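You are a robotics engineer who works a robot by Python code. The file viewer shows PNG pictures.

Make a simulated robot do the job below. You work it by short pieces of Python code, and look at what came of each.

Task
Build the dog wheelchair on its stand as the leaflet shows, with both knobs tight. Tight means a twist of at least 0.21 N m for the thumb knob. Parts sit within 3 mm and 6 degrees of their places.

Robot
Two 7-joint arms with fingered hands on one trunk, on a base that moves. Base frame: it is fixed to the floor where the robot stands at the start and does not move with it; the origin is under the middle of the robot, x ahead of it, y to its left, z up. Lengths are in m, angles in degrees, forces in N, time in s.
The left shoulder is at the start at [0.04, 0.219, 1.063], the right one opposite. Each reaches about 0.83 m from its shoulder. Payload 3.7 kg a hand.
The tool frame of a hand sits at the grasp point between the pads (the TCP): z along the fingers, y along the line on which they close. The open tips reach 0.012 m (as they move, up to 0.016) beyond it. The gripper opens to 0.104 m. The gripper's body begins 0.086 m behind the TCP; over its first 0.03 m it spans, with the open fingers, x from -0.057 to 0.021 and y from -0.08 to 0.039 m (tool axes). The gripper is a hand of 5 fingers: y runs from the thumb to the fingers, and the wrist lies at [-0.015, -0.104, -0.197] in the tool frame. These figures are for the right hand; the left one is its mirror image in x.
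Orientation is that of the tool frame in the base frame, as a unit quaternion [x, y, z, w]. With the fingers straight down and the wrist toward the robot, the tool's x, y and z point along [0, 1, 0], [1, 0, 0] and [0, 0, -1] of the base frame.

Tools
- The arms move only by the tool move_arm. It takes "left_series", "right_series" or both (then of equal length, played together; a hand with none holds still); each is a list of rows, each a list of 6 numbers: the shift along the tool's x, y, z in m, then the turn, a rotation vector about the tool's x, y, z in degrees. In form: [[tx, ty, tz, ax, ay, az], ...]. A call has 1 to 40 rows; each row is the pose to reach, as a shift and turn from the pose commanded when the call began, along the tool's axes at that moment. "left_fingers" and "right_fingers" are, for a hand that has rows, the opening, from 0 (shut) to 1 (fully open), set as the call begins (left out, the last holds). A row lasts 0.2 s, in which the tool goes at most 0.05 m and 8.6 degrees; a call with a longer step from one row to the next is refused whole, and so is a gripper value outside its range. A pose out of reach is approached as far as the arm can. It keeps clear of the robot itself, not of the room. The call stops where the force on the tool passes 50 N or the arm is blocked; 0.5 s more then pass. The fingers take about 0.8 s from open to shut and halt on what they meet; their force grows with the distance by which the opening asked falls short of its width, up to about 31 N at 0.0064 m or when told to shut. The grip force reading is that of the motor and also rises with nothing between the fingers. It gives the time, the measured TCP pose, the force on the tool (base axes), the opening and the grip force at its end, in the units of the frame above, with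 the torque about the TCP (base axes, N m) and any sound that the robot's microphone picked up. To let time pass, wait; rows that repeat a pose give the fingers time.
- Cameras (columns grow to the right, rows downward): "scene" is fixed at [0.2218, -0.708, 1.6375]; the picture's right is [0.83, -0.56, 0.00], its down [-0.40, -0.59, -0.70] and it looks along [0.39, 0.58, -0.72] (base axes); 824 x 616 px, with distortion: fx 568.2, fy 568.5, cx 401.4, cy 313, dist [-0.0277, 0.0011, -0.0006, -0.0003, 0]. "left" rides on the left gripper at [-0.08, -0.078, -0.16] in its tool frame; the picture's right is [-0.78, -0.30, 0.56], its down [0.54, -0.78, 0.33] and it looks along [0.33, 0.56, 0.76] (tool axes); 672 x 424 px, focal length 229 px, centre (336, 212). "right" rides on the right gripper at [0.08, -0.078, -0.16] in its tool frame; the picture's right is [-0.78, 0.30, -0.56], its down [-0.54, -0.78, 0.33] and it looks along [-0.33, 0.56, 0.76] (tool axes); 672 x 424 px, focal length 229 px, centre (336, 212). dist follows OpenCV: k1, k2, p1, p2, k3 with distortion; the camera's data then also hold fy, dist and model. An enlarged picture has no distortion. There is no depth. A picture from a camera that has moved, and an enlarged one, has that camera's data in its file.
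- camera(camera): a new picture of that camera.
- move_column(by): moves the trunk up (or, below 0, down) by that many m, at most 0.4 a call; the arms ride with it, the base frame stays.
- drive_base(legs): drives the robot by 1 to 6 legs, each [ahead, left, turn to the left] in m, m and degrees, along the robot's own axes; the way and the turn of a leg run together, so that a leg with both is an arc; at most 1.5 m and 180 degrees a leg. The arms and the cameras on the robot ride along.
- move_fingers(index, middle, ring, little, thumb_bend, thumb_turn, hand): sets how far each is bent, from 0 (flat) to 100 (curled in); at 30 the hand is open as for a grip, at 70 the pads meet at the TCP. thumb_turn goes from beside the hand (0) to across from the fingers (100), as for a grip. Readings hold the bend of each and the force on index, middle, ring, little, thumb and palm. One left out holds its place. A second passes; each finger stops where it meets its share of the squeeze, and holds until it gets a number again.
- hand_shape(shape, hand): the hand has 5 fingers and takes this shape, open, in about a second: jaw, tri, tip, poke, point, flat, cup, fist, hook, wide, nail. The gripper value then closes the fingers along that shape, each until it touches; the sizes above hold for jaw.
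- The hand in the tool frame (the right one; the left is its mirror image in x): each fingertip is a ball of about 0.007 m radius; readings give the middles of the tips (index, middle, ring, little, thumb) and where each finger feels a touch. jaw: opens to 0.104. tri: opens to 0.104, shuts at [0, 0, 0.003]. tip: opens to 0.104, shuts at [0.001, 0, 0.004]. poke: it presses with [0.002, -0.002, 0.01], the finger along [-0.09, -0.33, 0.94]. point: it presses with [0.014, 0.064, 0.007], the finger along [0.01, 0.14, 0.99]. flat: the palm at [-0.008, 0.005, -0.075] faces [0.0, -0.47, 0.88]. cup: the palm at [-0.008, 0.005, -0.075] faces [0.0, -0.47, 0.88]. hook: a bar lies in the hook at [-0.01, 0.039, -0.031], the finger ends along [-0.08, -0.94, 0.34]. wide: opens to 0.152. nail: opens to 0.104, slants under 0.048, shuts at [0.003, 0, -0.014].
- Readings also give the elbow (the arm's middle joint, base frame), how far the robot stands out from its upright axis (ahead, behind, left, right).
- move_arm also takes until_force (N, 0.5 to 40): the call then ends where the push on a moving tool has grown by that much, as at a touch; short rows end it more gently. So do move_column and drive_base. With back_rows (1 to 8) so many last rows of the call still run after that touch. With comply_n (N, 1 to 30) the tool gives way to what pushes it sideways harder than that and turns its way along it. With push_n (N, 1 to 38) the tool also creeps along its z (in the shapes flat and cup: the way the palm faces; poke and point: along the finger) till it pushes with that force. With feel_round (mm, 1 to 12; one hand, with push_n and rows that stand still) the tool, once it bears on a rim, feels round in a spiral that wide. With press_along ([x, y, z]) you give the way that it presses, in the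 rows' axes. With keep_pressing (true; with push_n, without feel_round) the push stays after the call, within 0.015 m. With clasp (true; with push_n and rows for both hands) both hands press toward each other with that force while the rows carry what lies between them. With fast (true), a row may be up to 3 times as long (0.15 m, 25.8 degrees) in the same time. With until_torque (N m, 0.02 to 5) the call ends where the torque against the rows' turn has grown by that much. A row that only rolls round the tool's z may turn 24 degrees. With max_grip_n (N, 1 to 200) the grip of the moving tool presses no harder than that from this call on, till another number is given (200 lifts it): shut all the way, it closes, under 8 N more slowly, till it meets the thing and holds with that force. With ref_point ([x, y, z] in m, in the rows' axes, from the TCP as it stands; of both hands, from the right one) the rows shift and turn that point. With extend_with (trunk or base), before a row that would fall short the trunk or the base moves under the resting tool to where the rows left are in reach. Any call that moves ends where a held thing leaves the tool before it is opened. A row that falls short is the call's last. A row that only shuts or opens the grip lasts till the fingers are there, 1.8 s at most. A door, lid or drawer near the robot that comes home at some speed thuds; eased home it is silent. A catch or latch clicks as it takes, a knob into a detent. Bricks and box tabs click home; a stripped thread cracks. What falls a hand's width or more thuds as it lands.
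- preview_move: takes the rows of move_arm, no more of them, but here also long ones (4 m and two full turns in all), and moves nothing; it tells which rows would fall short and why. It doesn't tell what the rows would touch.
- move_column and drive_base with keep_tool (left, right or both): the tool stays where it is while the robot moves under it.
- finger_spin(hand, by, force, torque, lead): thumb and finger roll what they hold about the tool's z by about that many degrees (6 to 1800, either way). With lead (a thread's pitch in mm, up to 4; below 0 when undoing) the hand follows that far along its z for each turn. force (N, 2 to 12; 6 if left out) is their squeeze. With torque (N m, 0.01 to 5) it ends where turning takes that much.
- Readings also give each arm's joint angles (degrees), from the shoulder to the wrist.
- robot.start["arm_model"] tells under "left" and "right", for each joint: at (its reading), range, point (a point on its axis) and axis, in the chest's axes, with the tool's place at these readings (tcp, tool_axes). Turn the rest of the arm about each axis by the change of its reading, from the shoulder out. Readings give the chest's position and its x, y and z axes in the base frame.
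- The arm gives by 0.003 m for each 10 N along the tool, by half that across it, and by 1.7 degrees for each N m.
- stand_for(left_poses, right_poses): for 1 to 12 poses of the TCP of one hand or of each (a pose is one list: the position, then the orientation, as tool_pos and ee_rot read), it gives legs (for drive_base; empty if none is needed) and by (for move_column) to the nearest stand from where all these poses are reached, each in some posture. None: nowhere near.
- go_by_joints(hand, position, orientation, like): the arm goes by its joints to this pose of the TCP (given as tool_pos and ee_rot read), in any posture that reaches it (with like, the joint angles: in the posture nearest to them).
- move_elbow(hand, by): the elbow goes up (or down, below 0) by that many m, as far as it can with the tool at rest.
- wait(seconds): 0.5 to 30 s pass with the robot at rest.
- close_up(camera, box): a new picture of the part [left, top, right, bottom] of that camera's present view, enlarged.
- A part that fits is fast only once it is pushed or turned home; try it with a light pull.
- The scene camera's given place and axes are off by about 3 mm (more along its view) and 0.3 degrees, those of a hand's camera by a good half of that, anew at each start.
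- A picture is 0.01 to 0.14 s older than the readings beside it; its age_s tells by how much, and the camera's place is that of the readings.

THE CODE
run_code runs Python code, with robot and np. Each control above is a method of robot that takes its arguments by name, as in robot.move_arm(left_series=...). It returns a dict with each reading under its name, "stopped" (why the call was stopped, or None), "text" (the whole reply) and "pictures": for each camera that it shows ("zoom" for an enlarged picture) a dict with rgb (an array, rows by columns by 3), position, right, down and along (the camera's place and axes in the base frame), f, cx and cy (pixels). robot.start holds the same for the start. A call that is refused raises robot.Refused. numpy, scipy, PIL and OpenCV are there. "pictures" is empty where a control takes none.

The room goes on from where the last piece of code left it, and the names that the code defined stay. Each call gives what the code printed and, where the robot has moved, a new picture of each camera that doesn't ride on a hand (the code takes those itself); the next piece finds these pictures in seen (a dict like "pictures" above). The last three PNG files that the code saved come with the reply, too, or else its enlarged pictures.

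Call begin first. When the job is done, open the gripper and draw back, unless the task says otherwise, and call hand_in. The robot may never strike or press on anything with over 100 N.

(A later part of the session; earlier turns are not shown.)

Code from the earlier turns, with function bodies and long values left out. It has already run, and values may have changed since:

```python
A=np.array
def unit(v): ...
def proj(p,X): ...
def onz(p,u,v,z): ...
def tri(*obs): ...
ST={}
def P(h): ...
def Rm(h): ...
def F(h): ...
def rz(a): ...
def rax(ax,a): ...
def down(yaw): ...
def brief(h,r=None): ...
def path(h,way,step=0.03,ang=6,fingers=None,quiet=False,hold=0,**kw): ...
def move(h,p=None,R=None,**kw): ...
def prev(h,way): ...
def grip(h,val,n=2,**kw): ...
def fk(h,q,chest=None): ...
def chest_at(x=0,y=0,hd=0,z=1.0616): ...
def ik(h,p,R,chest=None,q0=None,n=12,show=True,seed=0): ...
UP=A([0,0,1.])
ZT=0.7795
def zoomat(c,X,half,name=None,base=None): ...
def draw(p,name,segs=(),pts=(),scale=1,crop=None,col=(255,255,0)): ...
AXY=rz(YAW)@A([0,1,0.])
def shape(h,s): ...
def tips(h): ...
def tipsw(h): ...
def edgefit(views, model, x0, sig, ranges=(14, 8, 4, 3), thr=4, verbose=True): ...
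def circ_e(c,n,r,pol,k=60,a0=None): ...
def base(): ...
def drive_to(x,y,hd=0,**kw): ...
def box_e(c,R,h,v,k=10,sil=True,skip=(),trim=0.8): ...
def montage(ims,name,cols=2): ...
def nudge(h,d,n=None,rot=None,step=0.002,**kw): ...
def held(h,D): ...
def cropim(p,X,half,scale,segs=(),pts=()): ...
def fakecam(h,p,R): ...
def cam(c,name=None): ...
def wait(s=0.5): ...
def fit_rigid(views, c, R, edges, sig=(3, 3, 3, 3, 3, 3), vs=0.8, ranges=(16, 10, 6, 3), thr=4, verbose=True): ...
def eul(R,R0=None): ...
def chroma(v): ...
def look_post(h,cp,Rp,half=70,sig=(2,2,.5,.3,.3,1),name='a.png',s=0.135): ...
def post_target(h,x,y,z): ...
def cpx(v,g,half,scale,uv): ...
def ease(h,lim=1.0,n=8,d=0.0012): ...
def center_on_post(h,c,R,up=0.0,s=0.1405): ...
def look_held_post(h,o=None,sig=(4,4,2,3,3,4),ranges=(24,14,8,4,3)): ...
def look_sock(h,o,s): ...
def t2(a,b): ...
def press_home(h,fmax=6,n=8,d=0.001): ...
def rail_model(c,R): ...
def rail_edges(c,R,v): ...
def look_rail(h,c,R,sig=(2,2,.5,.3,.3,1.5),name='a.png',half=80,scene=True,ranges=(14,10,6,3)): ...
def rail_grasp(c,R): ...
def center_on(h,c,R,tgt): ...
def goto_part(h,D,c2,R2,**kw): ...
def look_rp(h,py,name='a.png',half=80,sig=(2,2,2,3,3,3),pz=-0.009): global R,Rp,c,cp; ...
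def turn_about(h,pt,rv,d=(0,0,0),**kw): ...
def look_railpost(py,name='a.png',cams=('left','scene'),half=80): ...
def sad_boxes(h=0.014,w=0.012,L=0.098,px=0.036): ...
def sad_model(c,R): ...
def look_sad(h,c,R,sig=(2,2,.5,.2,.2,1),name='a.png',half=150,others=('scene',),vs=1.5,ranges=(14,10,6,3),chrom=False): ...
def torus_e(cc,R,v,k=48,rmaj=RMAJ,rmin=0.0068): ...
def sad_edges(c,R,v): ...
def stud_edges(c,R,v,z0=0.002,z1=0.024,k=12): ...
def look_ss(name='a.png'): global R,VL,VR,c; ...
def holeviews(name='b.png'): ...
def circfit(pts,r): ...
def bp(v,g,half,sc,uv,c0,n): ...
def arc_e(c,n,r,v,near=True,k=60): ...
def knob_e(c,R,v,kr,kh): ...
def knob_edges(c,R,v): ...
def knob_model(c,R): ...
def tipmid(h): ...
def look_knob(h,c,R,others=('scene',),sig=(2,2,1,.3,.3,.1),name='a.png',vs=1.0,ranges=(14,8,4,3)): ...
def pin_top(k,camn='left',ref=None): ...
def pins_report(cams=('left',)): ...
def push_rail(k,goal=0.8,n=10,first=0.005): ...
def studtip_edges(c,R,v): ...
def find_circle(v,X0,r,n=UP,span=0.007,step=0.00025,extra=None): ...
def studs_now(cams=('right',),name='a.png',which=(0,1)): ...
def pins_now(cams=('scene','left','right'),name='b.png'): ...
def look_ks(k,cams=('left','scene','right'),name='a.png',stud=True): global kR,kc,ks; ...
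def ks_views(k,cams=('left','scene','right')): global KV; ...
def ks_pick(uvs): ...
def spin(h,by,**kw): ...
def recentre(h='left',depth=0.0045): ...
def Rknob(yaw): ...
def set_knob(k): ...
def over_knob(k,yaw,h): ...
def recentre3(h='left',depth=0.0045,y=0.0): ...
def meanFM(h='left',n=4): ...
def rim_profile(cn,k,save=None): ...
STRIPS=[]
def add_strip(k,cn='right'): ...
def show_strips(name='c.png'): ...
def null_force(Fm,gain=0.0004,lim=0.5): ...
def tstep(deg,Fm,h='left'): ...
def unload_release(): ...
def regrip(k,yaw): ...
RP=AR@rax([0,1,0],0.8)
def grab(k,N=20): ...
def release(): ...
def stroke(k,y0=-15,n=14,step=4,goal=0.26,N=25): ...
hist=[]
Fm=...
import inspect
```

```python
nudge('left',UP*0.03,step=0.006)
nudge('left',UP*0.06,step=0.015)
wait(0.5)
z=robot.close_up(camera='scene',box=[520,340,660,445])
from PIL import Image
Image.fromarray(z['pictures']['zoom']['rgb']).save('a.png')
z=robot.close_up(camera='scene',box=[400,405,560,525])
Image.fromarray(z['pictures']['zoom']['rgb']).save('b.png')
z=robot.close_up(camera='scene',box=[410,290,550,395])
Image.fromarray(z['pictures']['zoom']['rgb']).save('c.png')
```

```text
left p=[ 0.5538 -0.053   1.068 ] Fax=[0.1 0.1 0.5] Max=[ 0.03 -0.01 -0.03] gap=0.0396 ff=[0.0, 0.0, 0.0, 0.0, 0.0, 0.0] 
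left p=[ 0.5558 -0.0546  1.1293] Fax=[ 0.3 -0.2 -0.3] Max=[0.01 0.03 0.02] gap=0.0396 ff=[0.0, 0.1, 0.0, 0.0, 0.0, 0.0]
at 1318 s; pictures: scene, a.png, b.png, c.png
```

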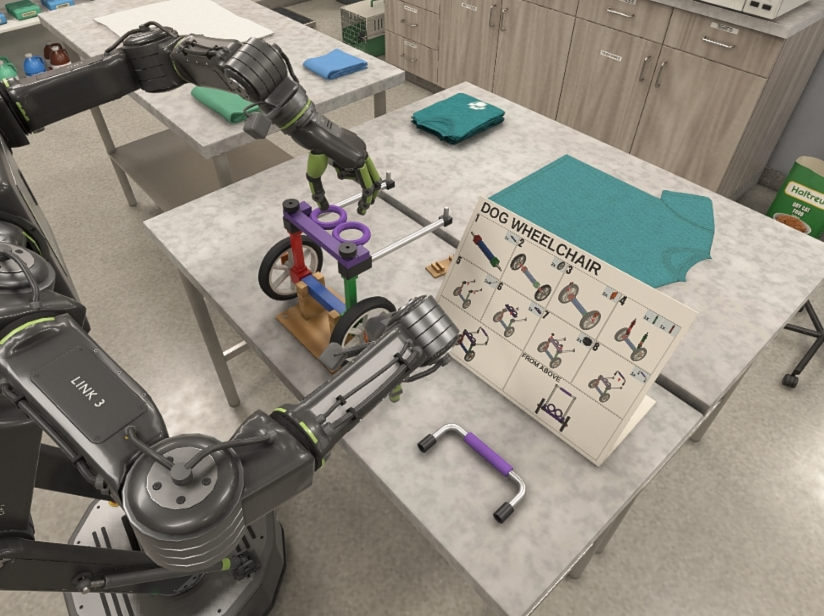

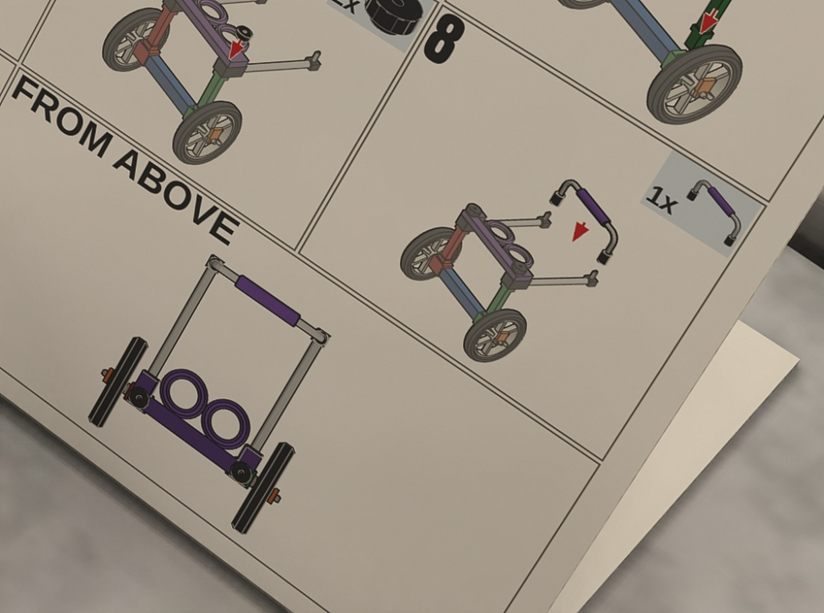

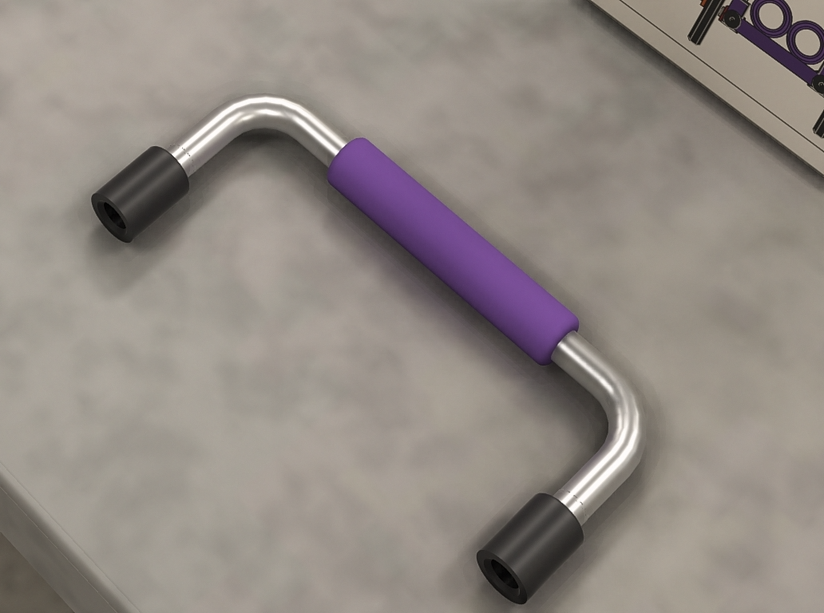

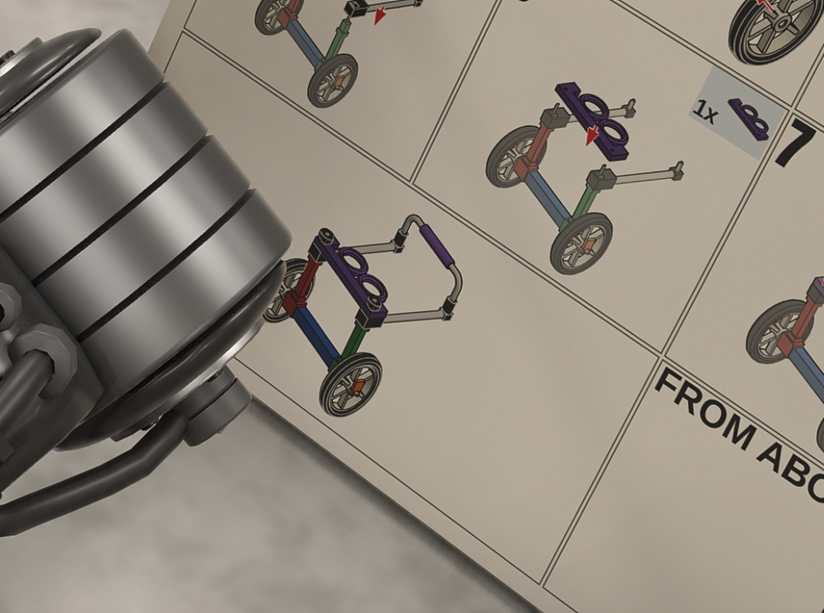

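```python
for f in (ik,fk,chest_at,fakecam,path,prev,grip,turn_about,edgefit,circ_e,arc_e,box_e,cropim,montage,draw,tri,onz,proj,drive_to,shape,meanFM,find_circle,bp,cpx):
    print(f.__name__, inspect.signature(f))
am=robot.start['arm_model']['right']
print(type(am), am.keys() if isinstance(am,dict) else '')
for j in am['joints'] if isinstance(am,dict) and 'joints' in am else []:
    print(j)
print(ST['right_joint angles'],ST['left_joint angles'],ST['chest position'],ST['trunk travel left (down, up)'])
s=ik('right',A([0.63,-0.375,0.79]),down(189),chest_at(0.18,-0.1,0,1.2),n=40)
print(s)
```

```text
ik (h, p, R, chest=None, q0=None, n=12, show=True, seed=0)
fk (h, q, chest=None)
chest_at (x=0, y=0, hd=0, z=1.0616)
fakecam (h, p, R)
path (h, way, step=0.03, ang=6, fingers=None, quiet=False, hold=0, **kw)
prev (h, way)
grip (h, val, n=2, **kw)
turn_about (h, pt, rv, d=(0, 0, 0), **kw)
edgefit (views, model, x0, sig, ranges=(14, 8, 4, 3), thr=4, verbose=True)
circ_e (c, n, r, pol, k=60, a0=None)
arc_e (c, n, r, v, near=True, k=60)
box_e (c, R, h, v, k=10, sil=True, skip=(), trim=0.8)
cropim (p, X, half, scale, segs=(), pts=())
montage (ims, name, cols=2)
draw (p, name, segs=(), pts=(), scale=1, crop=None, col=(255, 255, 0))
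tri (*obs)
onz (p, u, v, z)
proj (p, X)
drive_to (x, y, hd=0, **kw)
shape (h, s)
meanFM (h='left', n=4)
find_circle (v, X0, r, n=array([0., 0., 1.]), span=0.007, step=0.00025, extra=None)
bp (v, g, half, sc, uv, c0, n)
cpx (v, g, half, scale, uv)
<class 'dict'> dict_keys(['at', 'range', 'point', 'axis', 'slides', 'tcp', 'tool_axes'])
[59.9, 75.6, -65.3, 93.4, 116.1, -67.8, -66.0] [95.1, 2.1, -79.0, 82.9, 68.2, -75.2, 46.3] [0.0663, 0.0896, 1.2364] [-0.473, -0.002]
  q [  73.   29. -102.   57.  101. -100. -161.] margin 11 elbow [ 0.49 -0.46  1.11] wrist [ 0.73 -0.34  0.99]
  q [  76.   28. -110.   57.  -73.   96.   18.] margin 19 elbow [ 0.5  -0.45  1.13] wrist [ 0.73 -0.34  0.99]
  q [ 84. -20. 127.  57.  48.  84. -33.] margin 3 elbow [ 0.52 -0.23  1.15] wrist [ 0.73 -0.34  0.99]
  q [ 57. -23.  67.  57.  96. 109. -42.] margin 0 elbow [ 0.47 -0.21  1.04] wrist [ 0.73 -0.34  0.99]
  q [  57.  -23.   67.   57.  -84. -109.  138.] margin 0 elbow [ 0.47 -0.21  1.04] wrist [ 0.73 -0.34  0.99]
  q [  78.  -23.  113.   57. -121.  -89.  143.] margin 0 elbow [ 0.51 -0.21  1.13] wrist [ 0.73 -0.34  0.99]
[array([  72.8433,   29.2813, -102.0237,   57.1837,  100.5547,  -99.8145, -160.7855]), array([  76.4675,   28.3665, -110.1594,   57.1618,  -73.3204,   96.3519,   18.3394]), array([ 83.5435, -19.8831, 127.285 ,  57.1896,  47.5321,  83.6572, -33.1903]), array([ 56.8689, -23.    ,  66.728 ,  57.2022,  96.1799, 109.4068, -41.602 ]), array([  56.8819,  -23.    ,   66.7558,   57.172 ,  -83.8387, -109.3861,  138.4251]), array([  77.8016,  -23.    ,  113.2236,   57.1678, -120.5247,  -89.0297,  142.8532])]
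at 1318 s; pictures: none, as the robot has not moved
```

```python
print(am['range'])
def track(h,way,chest,q0):
    q=A(q0,float) if False else np.array(q0,float)
    rg=np.array(robot.start['arm_model'][h]['range'])
    for p,R in way:
        s=ik(h,p,R,chest,q0=q,n=1,show=False)
        if not s: print('none at',np.round(p,3)); continue
        s=min(s,key=lambda x:np.abs(x-q).max()); q=s
        print(np.round(p,3),np.round(q),'margin',round(float(np.minimum(q-rg[:,0],rg[:,1]-q).min())))
    return q
ch=chest_at(0.18,-0.1,0,1.2)
way=[(A([0.60,-0.375,0.93]),down(y)) for y in (75,100,130,160,189)]+[(A([0.63,-0.375,0.79]),down(189))]
q=track('right',way,ch,ST['right_joint angles'])
print('pitch up')
b=rz(9)@A([0,1,0.])
way=[(A([0.63,-0.375,0.79])+UP*0.1+(i/6)*A([0.0,0.05,0.22]),rax(b,-15*i)@down(189)) for i in range(7)]
print(np.round(way[-1][1],2))
q=track('right',way,ch,q)
print('place')
ch=chest_at(0.18,0.15,0,1.2)
Rf=rax(AXY,-90)@down(187)
q=track('right',[(A([0.68,-0.05,1.14]),Rf),(A([0.774,0.06,1.14]),Rf),(A([0.774,0.06,1.06]),Rf)],ch,q)
ik('right',A([0.774,0.06,1.06]),Rf,ch,n=30);
```

```text
[[-66.0, 170.0], [-23.0, 147.0], [-147.0, 147.0], [2.0, 144.0], [-164.0, 164.0], [-115.0, 115.0], [-172.0, 172.0]]
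[ 0.6   -0.375  0.93 ] [ 49.  69. -53. 104. 104. -66. -50.] margin 40
[ 0.6   -0.375  0.93 ] [ 62.  63. -66.  93. 113. -79. -76.] margin 36
[ 0.6   -0.375  0.93 ] [  77.   55.  -84.   84.  119.  -92. -102.] margin 23
[ 0.6   -0.375  0.93 ] [  87.   46.  -99.   79.  119. -101. -127.] margin 14
[ 0.6   -0.375  0.93 ] [  93.   40. -109.   82.  114. -105. -149.] margin 10
[ 0.63  -0.375  0.79 ] [  73.   29. -102.   57.  101. -100. -161.] margin 11
pitch up
[[ 0.16  0.    0.99]
 [-0.99  0.    0.16]
 [-0.   -1.    0.  ]]
[ 0.63  -0.375  0.89 ] [  87.   34. -107.   69.  110. -105. -155.] margin 10
[ 0.63  -0.367  0.927] [  92.   45. -103.   89.  104.  -96. -145.] margin 19
[ 0.63  -0.358  0.963] [  95.   53.  -99.  105.   96.  -89. -137.] margin 26
[ 0.63 -0.35  1.  ] [  96.   60.  -94.  119.   87.  -84. -130.] margin 25
[ 0.63  -0.342  1.037] [  94.   66.  -89.  130.   75.  -80. -123.] margin 14
[ 0.63  -0.333  1.073] [  91.   70.  -84.  140.   61.  -76. -116.] margin 4
none at [ 0.63  -0.325  1.11 ]
place
[ 0.68 -0.05  1.14] [  97.   61.  -87.  136.   49.  -76. -106.] margin 8
[0.774 0.06  1.14 ] [  99.   34.  -93.  111.   47.  -74. -102.] margin 33
[0.774 0.06  1.06 ] [  85.   34.  -91.  111.   33.  -73. -101.] margin 33
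  q [  75.   33.  -79.  111.   29.  -78. -109.] margin 33 elbow [ 0.49 -0.23  1.13] wrist [0.58 0.05 1.16]
  q [ 113.   26. -125.  111. -140.   57.  104.] margin 22 elbow [ 0.49 -0.19  1.3 ] wrist [0.58 0.05 1.16]
  q [  58.   27.  -59.  111. -158.   85.   56.] margin 6 elbow [ 0.47 -0.2   1.06] wrist [0.58 0.05 1.16]
  q [  40.   11.  -34.  111.    6.  -91. -149.] margin 23 elbow [ 0.43 -0.12  0.97] wrist [0.58 0.05 1.16]
  q [ 28. -23.  -6. 111. -17. -87. 172.] margin 0 elbow [0.37 0.06 0.95] wrist [0.58 0.05 1.16]
  q [ 28. -20.  -9. 111. 164.  88.  -4.] margin 0 elbow [0.38 0.04 0.95] wrist [0.58 0.05 1.16]
  q [  88.   34.  -94.  111. -146.   72.   81.] margin 18 elbow [ 0.49 -0.23  1.19] wrist [0.58 0.05 1.16]
  q [  75.   33.  -78.  111. -151.   78.   71.] margin 13 elbow [ 0.49 -0.23  1.13] wrist [0.58 0.05 1.16]
at 1318 s; pictures: none, as the robot has not moved
```

```python
print(eul(Rm('left')))
move('left',A([0.46,0.30,1.17]),down(-20))
nudge('right',UP*0.04,step=0.02)
drive_to(0.18,-0.1,0)
print(base(), P('left'),P('right'),ST['chest position'])
cam('right','a.png');
```

```text
[-179.54    0.66   46.69]
left t=1321.6 p=[0.4582 0.3025 1.1692] F=[ 0.6  0.7 -0.3] M=[ 0.04 -0.01  0.  ] gap=0.0397 grip=0.0 j=[ 96.  67. -66. 130.  85. -84.  44.]
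   >> left joints allow a turn about the tool's z of: [200.0, -150.0]
   err mm [-1.8  2.5 -0.8] deg 0.39
right p=[ 0.4918 -0.2604  1.0121] Fax=[ 0.2  0.1 -0.3] Max=[-0.01  0.01 -0.02] gap=0.0625 ff=[0.1, 0.0, 0.0, 0.0, 0.1, 0.1] 
base [ 0.1774 -0.0972  0.    ] None
[ 0.1774 -0.0972  0.    ] [0.5739 0.1087 1.1699] [ 0.6067 -0.4539  1.0126] [0.1816, -0.1004, 1.235]
at 1325 s; pictures: scene, a.png
```

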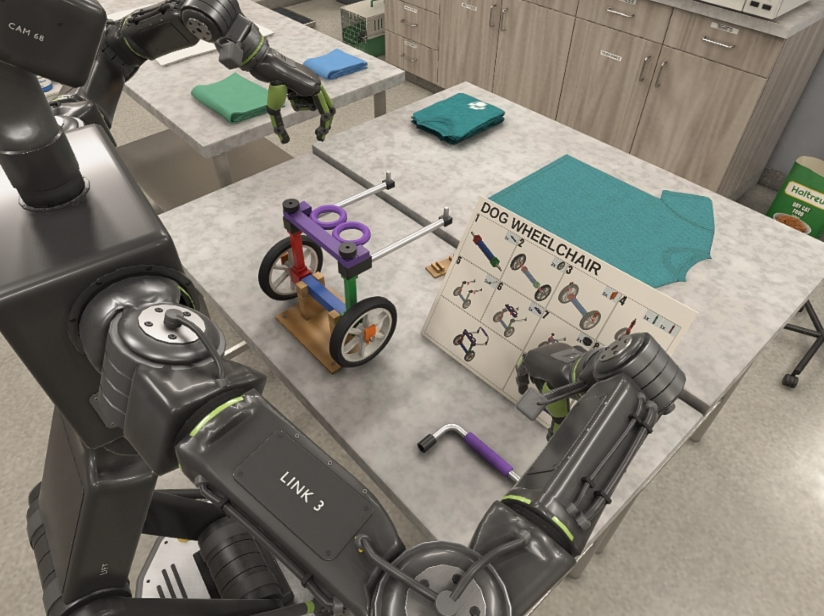

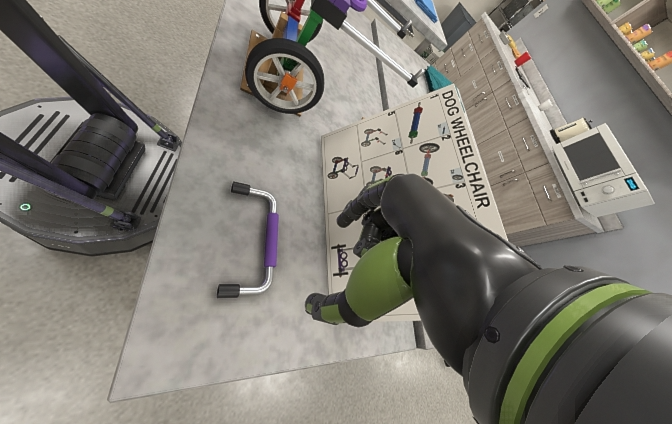

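```python
old=np.array(Image.open('b.png').convert('RGB'))
vS=robot.close_up(camera='scene',box=[400,405,560,525])['pictures']['zoom']; vS=dict(vS); print(vS['rgb'].shape,old.shape); vS['rgb']=old
HC=A([0.59,-0.383,0.79])
v1=zoomat('right',HC,70,'a.png')
move('right',A([0.62,-0.40,0.90]),down(95))
wait(0.5)
v2=zoomat('right',HC,90,'c.png')
print(v2.keys())
```

```text
(613, 824, 3) (613, 824, 3)
right t=1326.9 p=[ 0.6209 -0.3983  0.9012] F=[-0.1  0.6  0.9] M=[-0.01  0.01  0.  ] gap=0.0625 grip=0.1 j=[ 56.  60. -66.  83. 112. -74. -82.]
   >> right joints allow a turn about the tool's z of: [220.0, -110.0]
   err mm [0.9 1.7 1.2] deg 0.32
dict_keys(['position', 'right', 'down', 'along', 'f', 'cx', 'cy', 'age_s', 'rgb', 'cam'])
at 1327 s; pictures: scene, a.png, c.png
```

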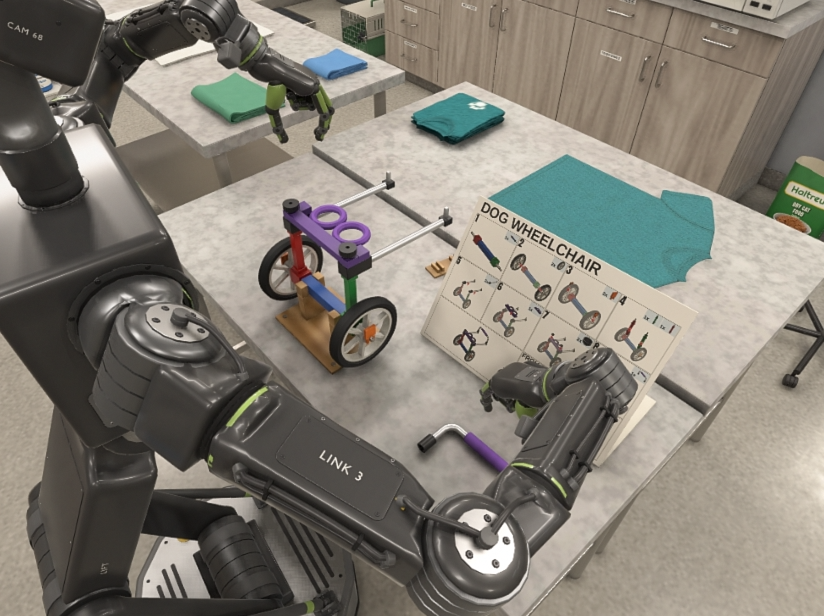

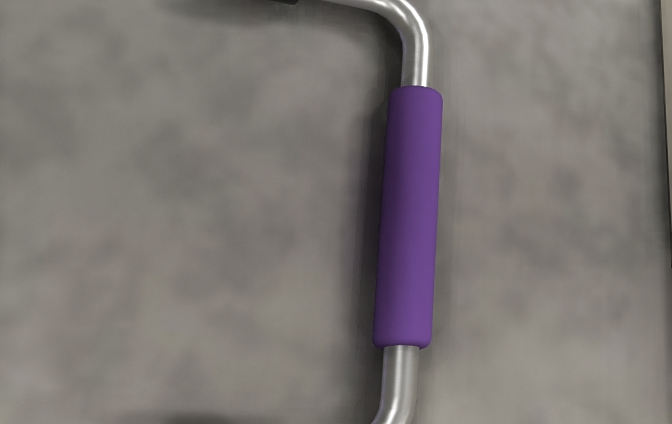

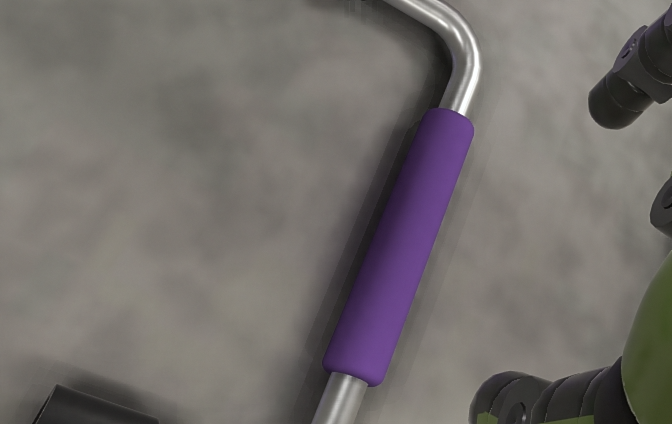

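```python
v3=zoomat('right',A([0.555,-0.468,0.79]),56,'a.png')
v4=zoomat('right',A([0.55,-0.30,0.79]),56,'c.png')
e=circ_e(A([0,0,0.]),UP,0.01,1,k=4)
print(type(e),e)
import dis
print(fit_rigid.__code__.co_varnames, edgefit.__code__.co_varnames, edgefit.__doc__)
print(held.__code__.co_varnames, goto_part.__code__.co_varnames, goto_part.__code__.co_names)
for nm,uv in dict(sL=(112,216),sR=(502,577),gL=(345,160),gR=(557,340)).items():
    print(nm,onz(vS,*uv,ZT+0.0105))
```

```text
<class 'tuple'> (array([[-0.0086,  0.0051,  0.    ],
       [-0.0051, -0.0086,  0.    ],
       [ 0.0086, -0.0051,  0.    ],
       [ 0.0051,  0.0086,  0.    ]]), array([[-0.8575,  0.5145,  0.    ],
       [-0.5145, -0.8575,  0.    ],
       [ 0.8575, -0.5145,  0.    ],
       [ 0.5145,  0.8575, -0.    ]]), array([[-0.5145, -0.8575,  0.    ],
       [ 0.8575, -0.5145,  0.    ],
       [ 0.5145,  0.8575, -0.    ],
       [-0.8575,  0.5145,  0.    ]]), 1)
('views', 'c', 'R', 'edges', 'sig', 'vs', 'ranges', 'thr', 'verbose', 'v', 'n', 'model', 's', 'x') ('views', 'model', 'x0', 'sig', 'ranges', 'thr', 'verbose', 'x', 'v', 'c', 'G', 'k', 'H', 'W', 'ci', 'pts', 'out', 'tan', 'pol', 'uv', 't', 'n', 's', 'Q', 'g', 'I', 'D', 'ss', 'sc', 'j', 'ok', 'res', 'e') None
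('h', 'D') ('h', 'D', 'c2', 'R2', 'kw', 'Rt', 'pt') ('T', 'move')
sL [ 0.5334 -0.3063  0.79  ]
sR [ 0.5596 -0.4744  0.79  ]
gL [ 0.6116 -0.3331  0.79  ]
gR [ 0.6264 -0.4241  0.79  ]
at 1327 s; pictures: a.png, c.png
```

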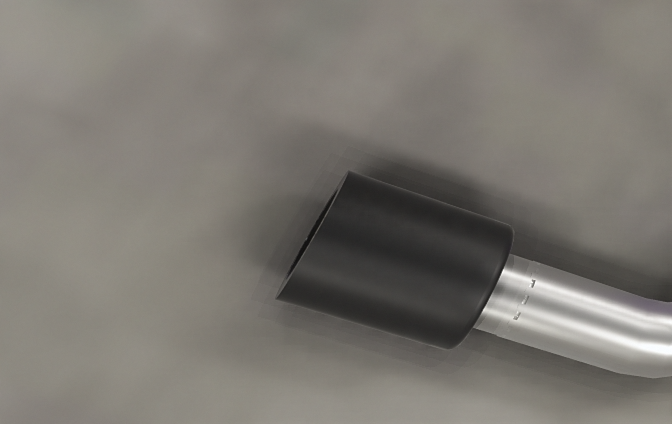

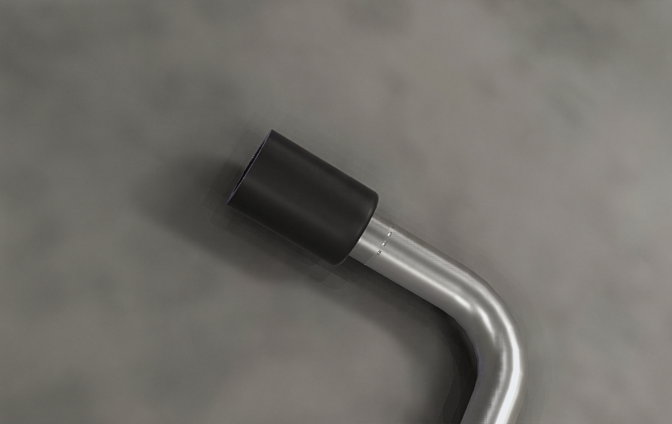

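```python
import cv2
from scipy.optimize import least_squares
from scipy.spatial.transform import Rotation as Ro
from scipy.ndimage import map_coordinates, gaussian_filter
def pj(v,X):
    X=np.atleast_2d(X)-np.array(v['position'])
    z=X@np.array(v['along'])
    return np.stack([v['cx']+v['f']*(X@np.array(v['right']))/z, v['cy']+v.get('fy',v['f'])*(X@np.array(v['down']))/z],1)
def cyl_sil(v,a,b,r,k=12,ends=(0,0),trim=(0.08,0.92)):
    # silhouette samples (points, outward, tangent); ends: add the outline arc of end a / b
    C=np.array(v['position']); d=unit(b-a); w=C-a; w=w-(w@d)*d; D=np.linalg.norm(w); w=w/D; u=np.cross(d,w)
    cs=r/D; sn=np.sqrt(1-cs*cs); Pn=[];O=[];T=[]
    for s in (1,-1):
        o=cs*w+s*sn*u
        for t in np.linspace(*trim,k): Pn.append(a+(b-a)*t+r*o);O.append(o);T.append(d)
    for e,(c0,dd) in zip(ends,((a,-d),(b,d))):
        if not e: continue
        facing=(C-c0)@dd>0
        for ph in np.radians(np.linspace(-65,65,k)):
            o=(-1 if facing else 1)*np.cos(ph)*w+np.sin(ph)*u
            Pn.append(c0+r*o);O.append(dd);T.append(np.cross(d,o))
    return np.array(Pn),np.array(O),np.array(T)
HG=dict(S=0.085,rs=0.0105,Ls=0.027,H=0.072,rg=0.0100,Lg=0.046,rt=0.0062)
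def h_edges(v,c,R,g,parts='sgt'):
    W=lambda x,y,z: c+R@np.array([x,y,z]); out=[]
    for s in (1,-1):
        if 's' in parts or ('L' in parts and s==1) or ('R' in parts and s==-1): out.append(cyl_sil(v,W(0,s*g['S'],0),W(0,s*g['S'],g['Ls']),g['rs'],ends=(1,0)))
        if 't' in parts:
            out.append(cyl_sil(v,W(0,s*g['S'],g['Ls']+0.006),W(0,s*g['S'],g['H']-0.024),g['rt'],k=5))
            out.append(cyl_sil(v,W(0,s*(g['Lg']+0.005),g['H']),W(0,s*(g['S']-0.024),g['H']),g['rt'],k=5))
    if 'g' in parts: out.append(cyl_sil(v,W(0,-g['Lg'],g['H']),W(0,g['Lg'],g['H']),g['rg'],k=20))
    return [np.concatenate(x) for x in zip(*out)]
def efit(views,model,x0,sig,ranges=(12,7,4,3),thr=4,vs=0.0007,verbose=True):
    # model(x,v,i)->(P,O,T); x has prior sig; each view gets its own small shift
    x0=np.array(x0,float); sig=np.array(sig,float); n=len(x0); y=np.zeros(n+2*len(views))
    ims=[gaussian_filter(v['rgb'].astype(float),(0.8,0.8,0)) for v in views]
    def pr(y,i):
        v=views[i]; Pn,O,T=model(x0+y[:n]*sig,v,i)
        Pn=Pn+vs*(y[n+2*i]*np.array(v['right'])+y[n+2*i+1]*np.array(v['down']))
        return Pn,O,T
    for rg in ranges:
        obs=[]
        for i,v in enumerate(views):
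            Pn,O,T=pr(y,i); uv=pj(v,Pn); t=pj(v,Pn+T*1e-4)-uv; t/=np.linalg.norm(t,axis=1)[:,None]; nn=np.stack([-t[:,1],t[:,0]],1)
            H,W=ims[i].shape[:2]; s=np.arange(-rg-1,rg+1.01,0.25)
            Q=uv[:,None,:]+s[None,:,None]*nn[:,None,:]
            I=np.stack([sum(map_coordinates(ims[i][...,ch],[Q[...,1]+k*t[:,1:2],Q[...,0]+k*t[:,0:1]],order=1,mode='nearest') for k in (-1.5,0,1.5))/3 for ch in range(3)],-1)
            G=np.linalg.norm(I[:,8:]-I[:,:-8],axis=-1)/2; ss=s[4:-4]
            j=np.argmax(G*np.exp(-0.5*(ss/(1.2*rg))**2),1); g=G[np.arange(len(j)),j]
            ok=(g>thr)&(uv[:,0]>3)&(uv[:,0]<W-4)&(uv[:,1]>3)&(uv[:,1]<H-4)&(j>0)&(j<len(ss)-1)
            obs.append((uv+ss[j][:,None]*nn,nn,ok))
        def res(y):
            r=[((pj(views[i],pr(y,i)[0])-o[0])*o[1]).sum(1)[o[2]] for i,o in enumerate(obs)]
            r=np.concatenate(r); r=np.sign(r)*np.sqrt(np.log1p((r/1.0)**2))
            return np.concatenate([r*0.7,y])
        y=least_squares(res,y).x
    if verbose:
        print('fit pts',[int(o[2].sum()) for o in obs],'med px',[round(float(np.median(np.abs(((pj(views[i],pr(y,i)[0])-o[0])*o[1]).sum(1)[o[2]]))),2) if o[2].any() else None for i,o in enumerate(obs)],'view shifts mm',np.round(y[n:]*vs*1e3,1))
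    ov=[]
    for i,v in enumerate(views):
        im=v['rgb'].copy()
        for u,w in pj(v,pr(y,i)[0]):
            if abs(u)<2000 and abs(w)<2000: cv2.circle(im,(int(round(u*16)),int(round(w*16))),20,(255,255,0),-1,cv2.LINE_AA,4)
        ov.append(im)
    return x0+y[:n]*sig,ov
def sheet(ims,name,cols=2,h=424):
    ims=[cv2.resize(np.array(i),(int(np.array(i).shape[1]*h/np.array(i).shape[0]),h),interpolation=cv2.INTER_AREA) for i in ims]
    w=max(i.shape[1] for i in ims); rows=(len(ims)+cols-1)//cols
    M=np.zeros((rows*h,cols*w,3),np.uint8)
    for k,i in enumerate(ims): M[k//cols*h:k//cols*h+h,k%cols*w:k%cols*w+i.shape[1]]=i
    Image.fromarray(M).save(name)
c0=A([0.5465,-0.3903,0.79]); zh=rz(8.9)@A([1,0,0.]); yh=rz(8.9)@A([0,1,0.]); R0=np.stack([np.cross(yh,zh),yh,zh],1)
keys=['S','rs','Ls','H','rg','rt']
def mk(x):
    g=dict(HG); g.update(dict(zip(keys,x[6:])))
    return c0+x[:3],Ro.from_rotvec(np.radians(x[3:6])).as_matrix()@R0,g
views=[vS,v1,v2,v3,v4]
x,ov=efit(views,lambda x,v,i:h_edges(v,*mk(x)),[0]*6+[HG[k] for k in keys],[.003,.003,.002,1,1,2,.001,.001,.0001,.003,.001,.001],ranges=(20,14,8,4,3),vs=0.0012)
Hc,HR,g=mk(x); print(Hc,np.round(HR,3),{k:round(v*1e3,2) for k,v in g.items()})
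sheet(ov,'a.png')
```

```text
fit pts [151, 61, 79, 46, 48] med px [0.27, 0.47, 0.26, 0.26, 0.45] view shifts mm [ 3.8 -0.4 -0.4 -0.5 -1.3 -1.1 -0.5 -1.  -0.4 -1. ]
[ 0.5427 -0.3883  0.7894] [[ 0.024 -0.149  0.989]
 [-0.009  0.989  0.149]
 [-1.    -0.013  0.023]] {'S': np.float64(85.18), 'rs': np.float64(9.69), 'Ls': np.float64(27.0), 'H': np.float64(73.84), 'rg': np.float64(9.68), 'Lg': 46.0, 'rt': np.float64(1.65)}
at 1327 s; pictures: a.png
```

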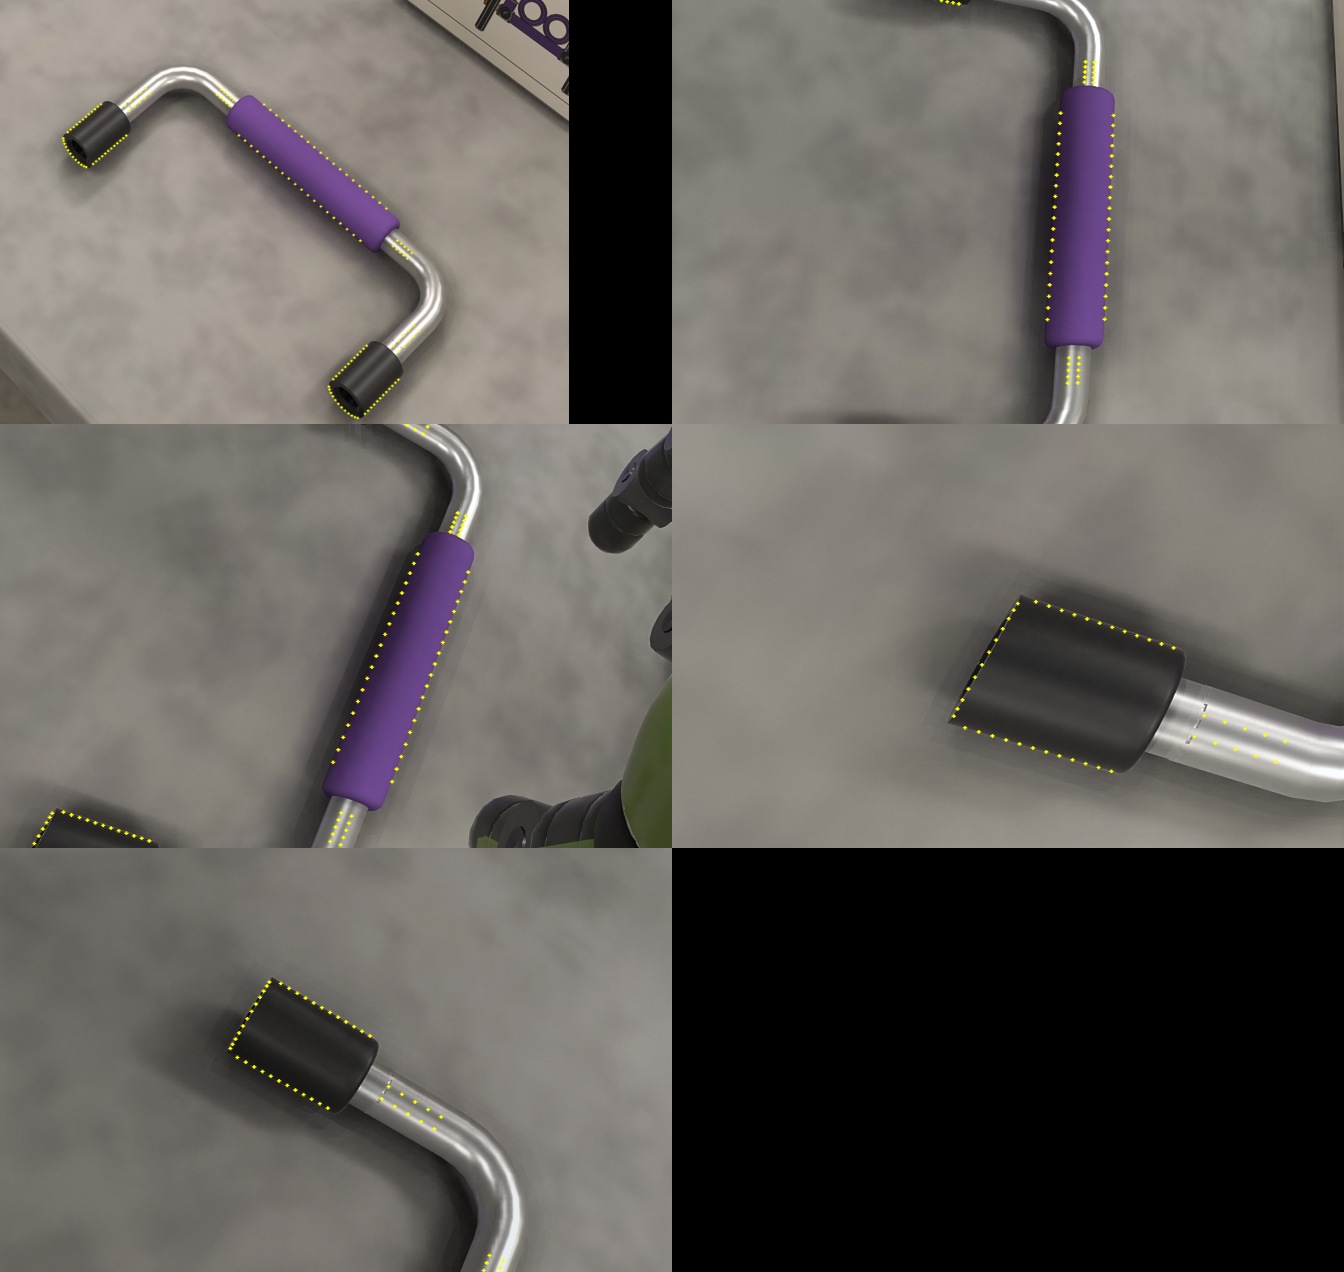

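```python
c0=Hc-0.002*HR[:,2]; R0=HR.copy()
HG.update(S=0.085,rs=0.0098,H=0.076,rg=0.0098)
x,ov=efit(views,lambda x,v,i:h_edges(v,*mk(x),parts='sg'),[0]*6+[HG[k] for k in keys],[.002,.002,.002,1,1,2,.001,.001,.0001,.002,.001,.0001],ranges=(8,5,4,3),vs=0.0012)
Hc,HR,g=mk(x); print(Hc,np.round(HR,3),{k:round(float(v)*1e3,2) for k,v in g.items()})
GB=Hc+HR[:,2]*g['H']; print('bar centre',GB, 'yaw',np.degrees(np.arctan2(HR[1,2],HR[0,2])))
shape('right','jaw')
grip('right',0.45,max_grip_n=12)
print(tips('right'))
path('right',[(A([0.615,-0.385,0.90]),down(130)),(A([0.61,-0.38,0.88]),down(160)),(A([GB[0],GB[1],0.86]),down(188.6))])
wait(0.5)
v5=cam('right')
sheet([ov[3],ov[4],ov[0],v5['rgb']],'a.png')
```

```text
fit pts [102, 41, 54, 34, 36] med px [0.26, 0.25, 0.21, 0.25, 0.24] view shifts mm [ 3.7 -0.2 -0.4 -0.4 -1.2 -1.4  0.3 -1.   0.1 -0.2]
[ 0.5418 -0.389   0.7911] [[ 0.013 -0.147  0.989]
 [-0.005  0.989  0.148]
 [-1.    -0.007  0.013]] {'S': 84.86, 'rs': 9.64, 'Ls': 27.0, 'H': 74.61, 'rg': 9.65, 'Lg': 46.0, 'rt': 6.2}
bar centre [ 0.6155 -0.378   0.7921] yaw 8.483908762600898
jaw 0.1015 [[0.0048, 0.0538, 0.0044], [-0.0103, 0.0556, 0.0044], [-0.0288, 0.0527, 0.0012], [-0.0433, 0.0473, -0.0154], [-0.0002, -0.0591, 0.0019]]
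right t=1330.1 p=[ 0.6207 -0.3986  0.9014] F=[-0.2 -1.   0.1] M=[-0.02  0.01  0.01] gap=0.0456 grip=0.0 j=[ 56.  60. -66.  83. 112. -74. -82.]
   >> right joints allow a turn about the tool's z of: [220.0, -110.0]
[[ 0.0067  0.03    0.0043]
 [-0.0108  0.0309  0.0047]
 [-0.0264  0.0324  0.0014]
 [-0.044   0.0328 -0.0116]
 [ 0.0003 -0.03    0.003 ]]
right t=1334.4 p=[ 0.6147 -0.3796  0.8607] F=[-0.3 -0.5 -0.9] M=[ 0.   -0.02 -0.02] gap=0.0457 grip=0.0 j=[  70.   36.  -90.   68.   94. -107. -155.]
   >> right joints allow a turn about the tool's z of: [140.0, -20.0]
at 1335 s; pictures: scene, a.png
```

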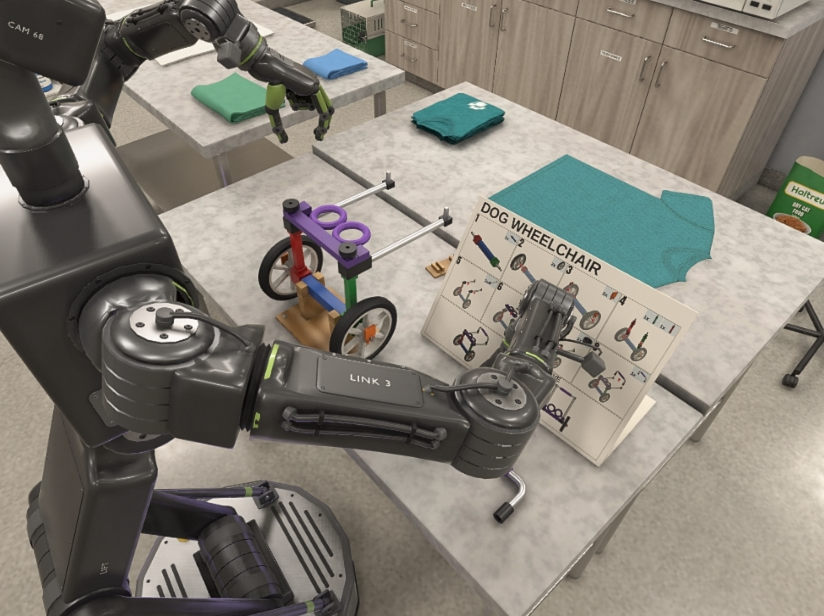

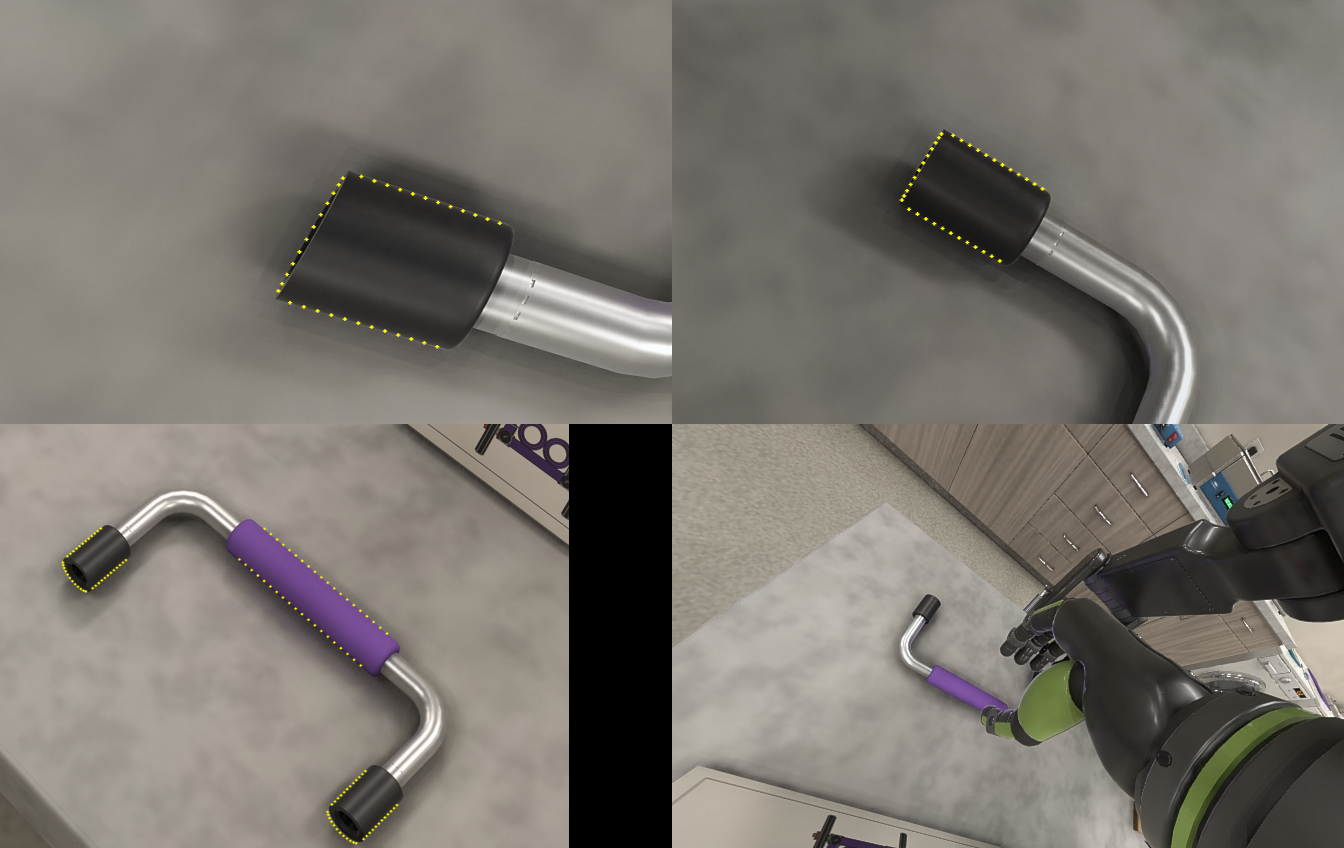

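```python
HG.update(S=0.085,rs=0.0097,H=0.075,rg=0.0097)
def hfit(views,c,R,sig=(2,2,2,2,2,2),parts='sg',ranges=(14,8,4,3),vs=0.0007,verbose=True):
    if isinstance(parts,str): parts=[parts]*len(views)
    f=lambda x:(c+x[:3]*1e-3,Ro.from_rotvec(np.radians(x[3:6])).as_matrix()@R)
    x,ov=efit(views,lambda x,v,i:h_edges(v,*f(x),HG,parts=parts[i]),[0]*6,sig,ranges=ranges,vs=vs,verbose=verbose)
    if verbose: print('delta',np.round(x,2))
    return (*f(x),ov)
shape('right','tri')
grip('right',0.42,max_grip_n=12)
print(tips('right'))
move('right',A([GB[0],GB[1],0.822]),down(188.5),step=0.01)
wait(0.5)
HR0=np.stack([A([0,0,-1.]),rz(8.5)@A([0,1,0.]),rz(8.5)@A([1,0,0.])],1); Hc0=A([Hc[0],Hc[1],ZT+0.0098])
va=zoomat('right',Hc0+HR0@A([0,-0.045,0.04]),110)
c1,R1,ov=hfit([va],Hc0,HR0,sig=(3,3,0.5,0.2,0.2,1.5),parts='Rg',vs=0.0001)
print(c1+R1[:,2]*HG['H'],P('right'),tipsw('right'))
sheet(ov,'a.png',cols=1)
```

```text
tri 0.0977 [[0.0081, 0.0575, 0.003], [-0.0085, 0.0593, 0.0043], [-0.0255, -0.0076, -0.0536], [-0.0361, -0.0092, -0.0563], [-0.0001, -0.0578, 0.0024]]
right t=1337.7 p=[ 0.6145 -0.3793  0.861 ] F=[0.2 0.9 0.5] M=[ 0.03 -0.01  0.01] gap=0.0435 grip=0.1 j=[  70.   36.  -89.   69.   94. -107. -155.]
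   >> right joints allow a turn about the tool's z of: [140.0, -20.0]
[[ 0.0087  0.0282  0.0038]
 [-0.0084  0.0289  0.0046]
 [-0.0257 -0.0067 -0.0548]
 [-0.036  -0.0084 -0.0612]
 [ 0.     -0.0287  0.0034]]
right t=1338.8 p=[ 0.616  -0.3778  0.8225] F=[-0.5  0.3  0.8] M=[-0.01  0.   -0.01] gap=0.0439 grip=0.1 j=[  66.   33.  -90.   63.   92. -104. -158.]
   >> right joints allow a turn about the tool's z of: [140.0, -20.0]
   err mm [0.5 0.2 0.5] deg 0.35
fit pts [70] med px [0.26] view shifts mm [-0. -0.]
delta [-1.86 -1.47 -0.06  0.06 -0.06  0.26]
[ 0.614  -0.379   0.7893] [ 0.6146 -0.3774  0.8221] [[ 0.5881 -0.3904  0.8184]
 [ 0.5848 -0.3736  0.8175]
 [ 0.6174 -0.3508  0.8768]
 [ 0.6176 -0.3403  0.8832]
 [ 0.6445 -0.373   0.8184]]
at 1339 s; pictures: scene, a.png
```

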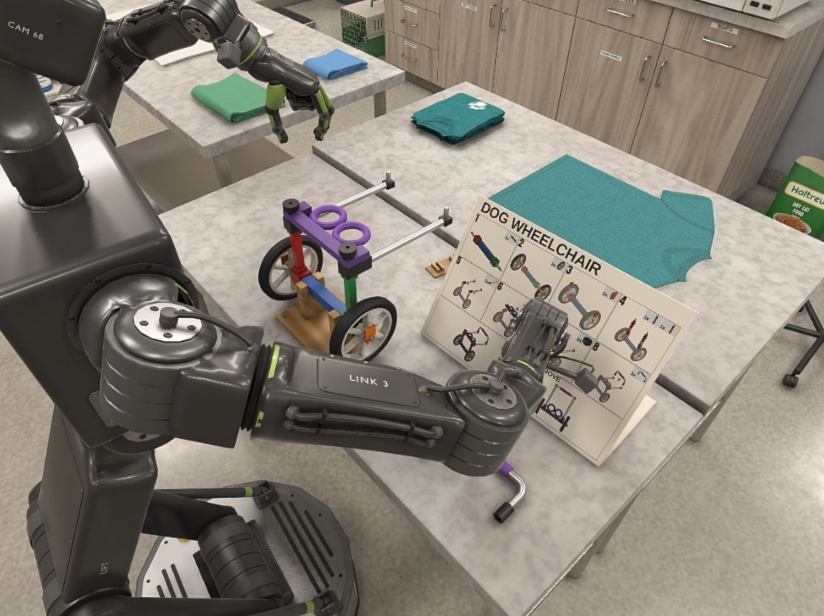

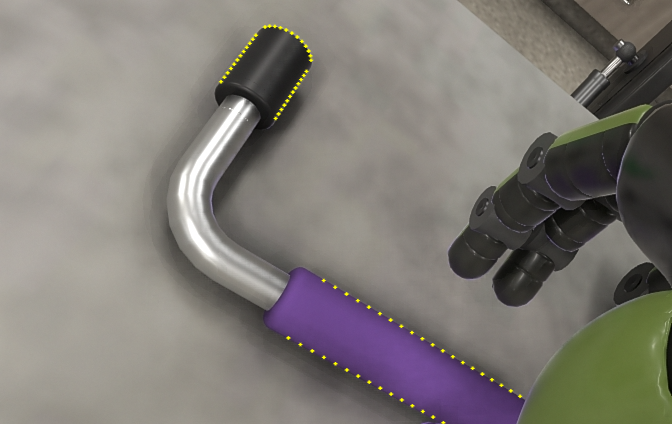

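```python
GB=c1+R1[:,2]*HG['H']
move('right',A([GB[0],GB[1],0.80]),down(188.7),step=0.008)
d=A([GB[0],GB[1],0.7922])-P('right'); print(d)
nudge('right',d,step=0.002,until_force=2.5)
print(tipsw('right'))
grip('right',0.26,max_grip_n=14)
print(tipsw('right')[[0,1,4]])
grip('right',0.0,n=4,max_grip_n=14)
print(tipsw('right')[[0,1,4]],ST['right_finger forces'],ST.get('right_touch'))
wait(0.5)
va=zoomat('right',Hc0+HR0@A([0,-0.045,0.04]),125)
c2,R2,ov=hfit([va],c1,R1,sig=(3,3,0.5,0.2,0.2,1.5),parts='Rg',vs=0.0001)
sheet(ov,'a.png',cols=1)
```

```text
right t=1340.3 p=[ 0.6135 -0.3796  0.7988] F=[-0.6 -0.9 -0.8] M=[ 0.   -0.01 -0.02] gap=0.0439 grip=0.0 j=[  64.   32.  -90.   59.   90. -102. -160.]
   >> right joints allow a turn about the tool's z of: [140.0, -20.0]
   err mm [-0.5 -0.6 -1.2] deg 0.35
[ 0.0005  0.0006 -0.0066]
right p=[ 0.6167 -0.3797  0.7932] Fax=[-0.4  0.1  0.4] Max=[-0.05 -0.    0.04] gap=0.0439 ff=[0.0, 0.0, 0.0, 0.1, 0.0, 0.1] 
[[ 0.5902 -0.3926  0.7892]
 [ 0.5869 -0.3758  0.7885]
 [ 0.6192 -0.3535  0.8481]
 [ 0.6193 -0.3431  0.8546]
 [ 0.6466 -0.3752  0.7896]]
right t=1342.8 p=[ 0.6166 -0.3796  0.7932] F=[ 0.7  0.8 -0.3] M=[0.02 0.01 0.01] gap=0.0275 grip=0.1 j=[  64.   31.  -90.   58.   90. -101. -161.]
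   >> right joints allow a turn about the tool's z of: [140.0, -20.0]
[[ 0.5981 -0.3916  0.7886]
 [ 0.5939 -0.374   0.7896]
 [ 0.6373 -0.3766  0.7909]]
right t=1344.5 p=[ 0.6165 -0.3794  0.7932] F=[0.  0.4 1. ] M=[ 0.    0.02 -0.01] gap=0.0138 grip=14.0 j=[  64.   31.  -90.   58.   90. -101. -161.]
   >> right joints allow a turn about the tool's z of: [140.0, -20.0]
[[ 0.6045 -0.3902  0.7893]
 [ 0.6018 -0.3745  0.7892]
 [ 0.6328 -0.377   0.7899]] [7.7, 6.0, 0.0, 0.1, 13.7, 0.1] [[0.009, 0.0079, 0.0039], [-0.0089, 0.0087, 0.0037], None, None, [-0.0002, -0.0113, 0.0028]]
fit pts [59] med px [0.46] view shifts mm [-0.  0.]
delta [ 1.27 -2.7  -0.34  0.12 -0.04  2.23]
at 1345 s; pictures: scene, a.png
```

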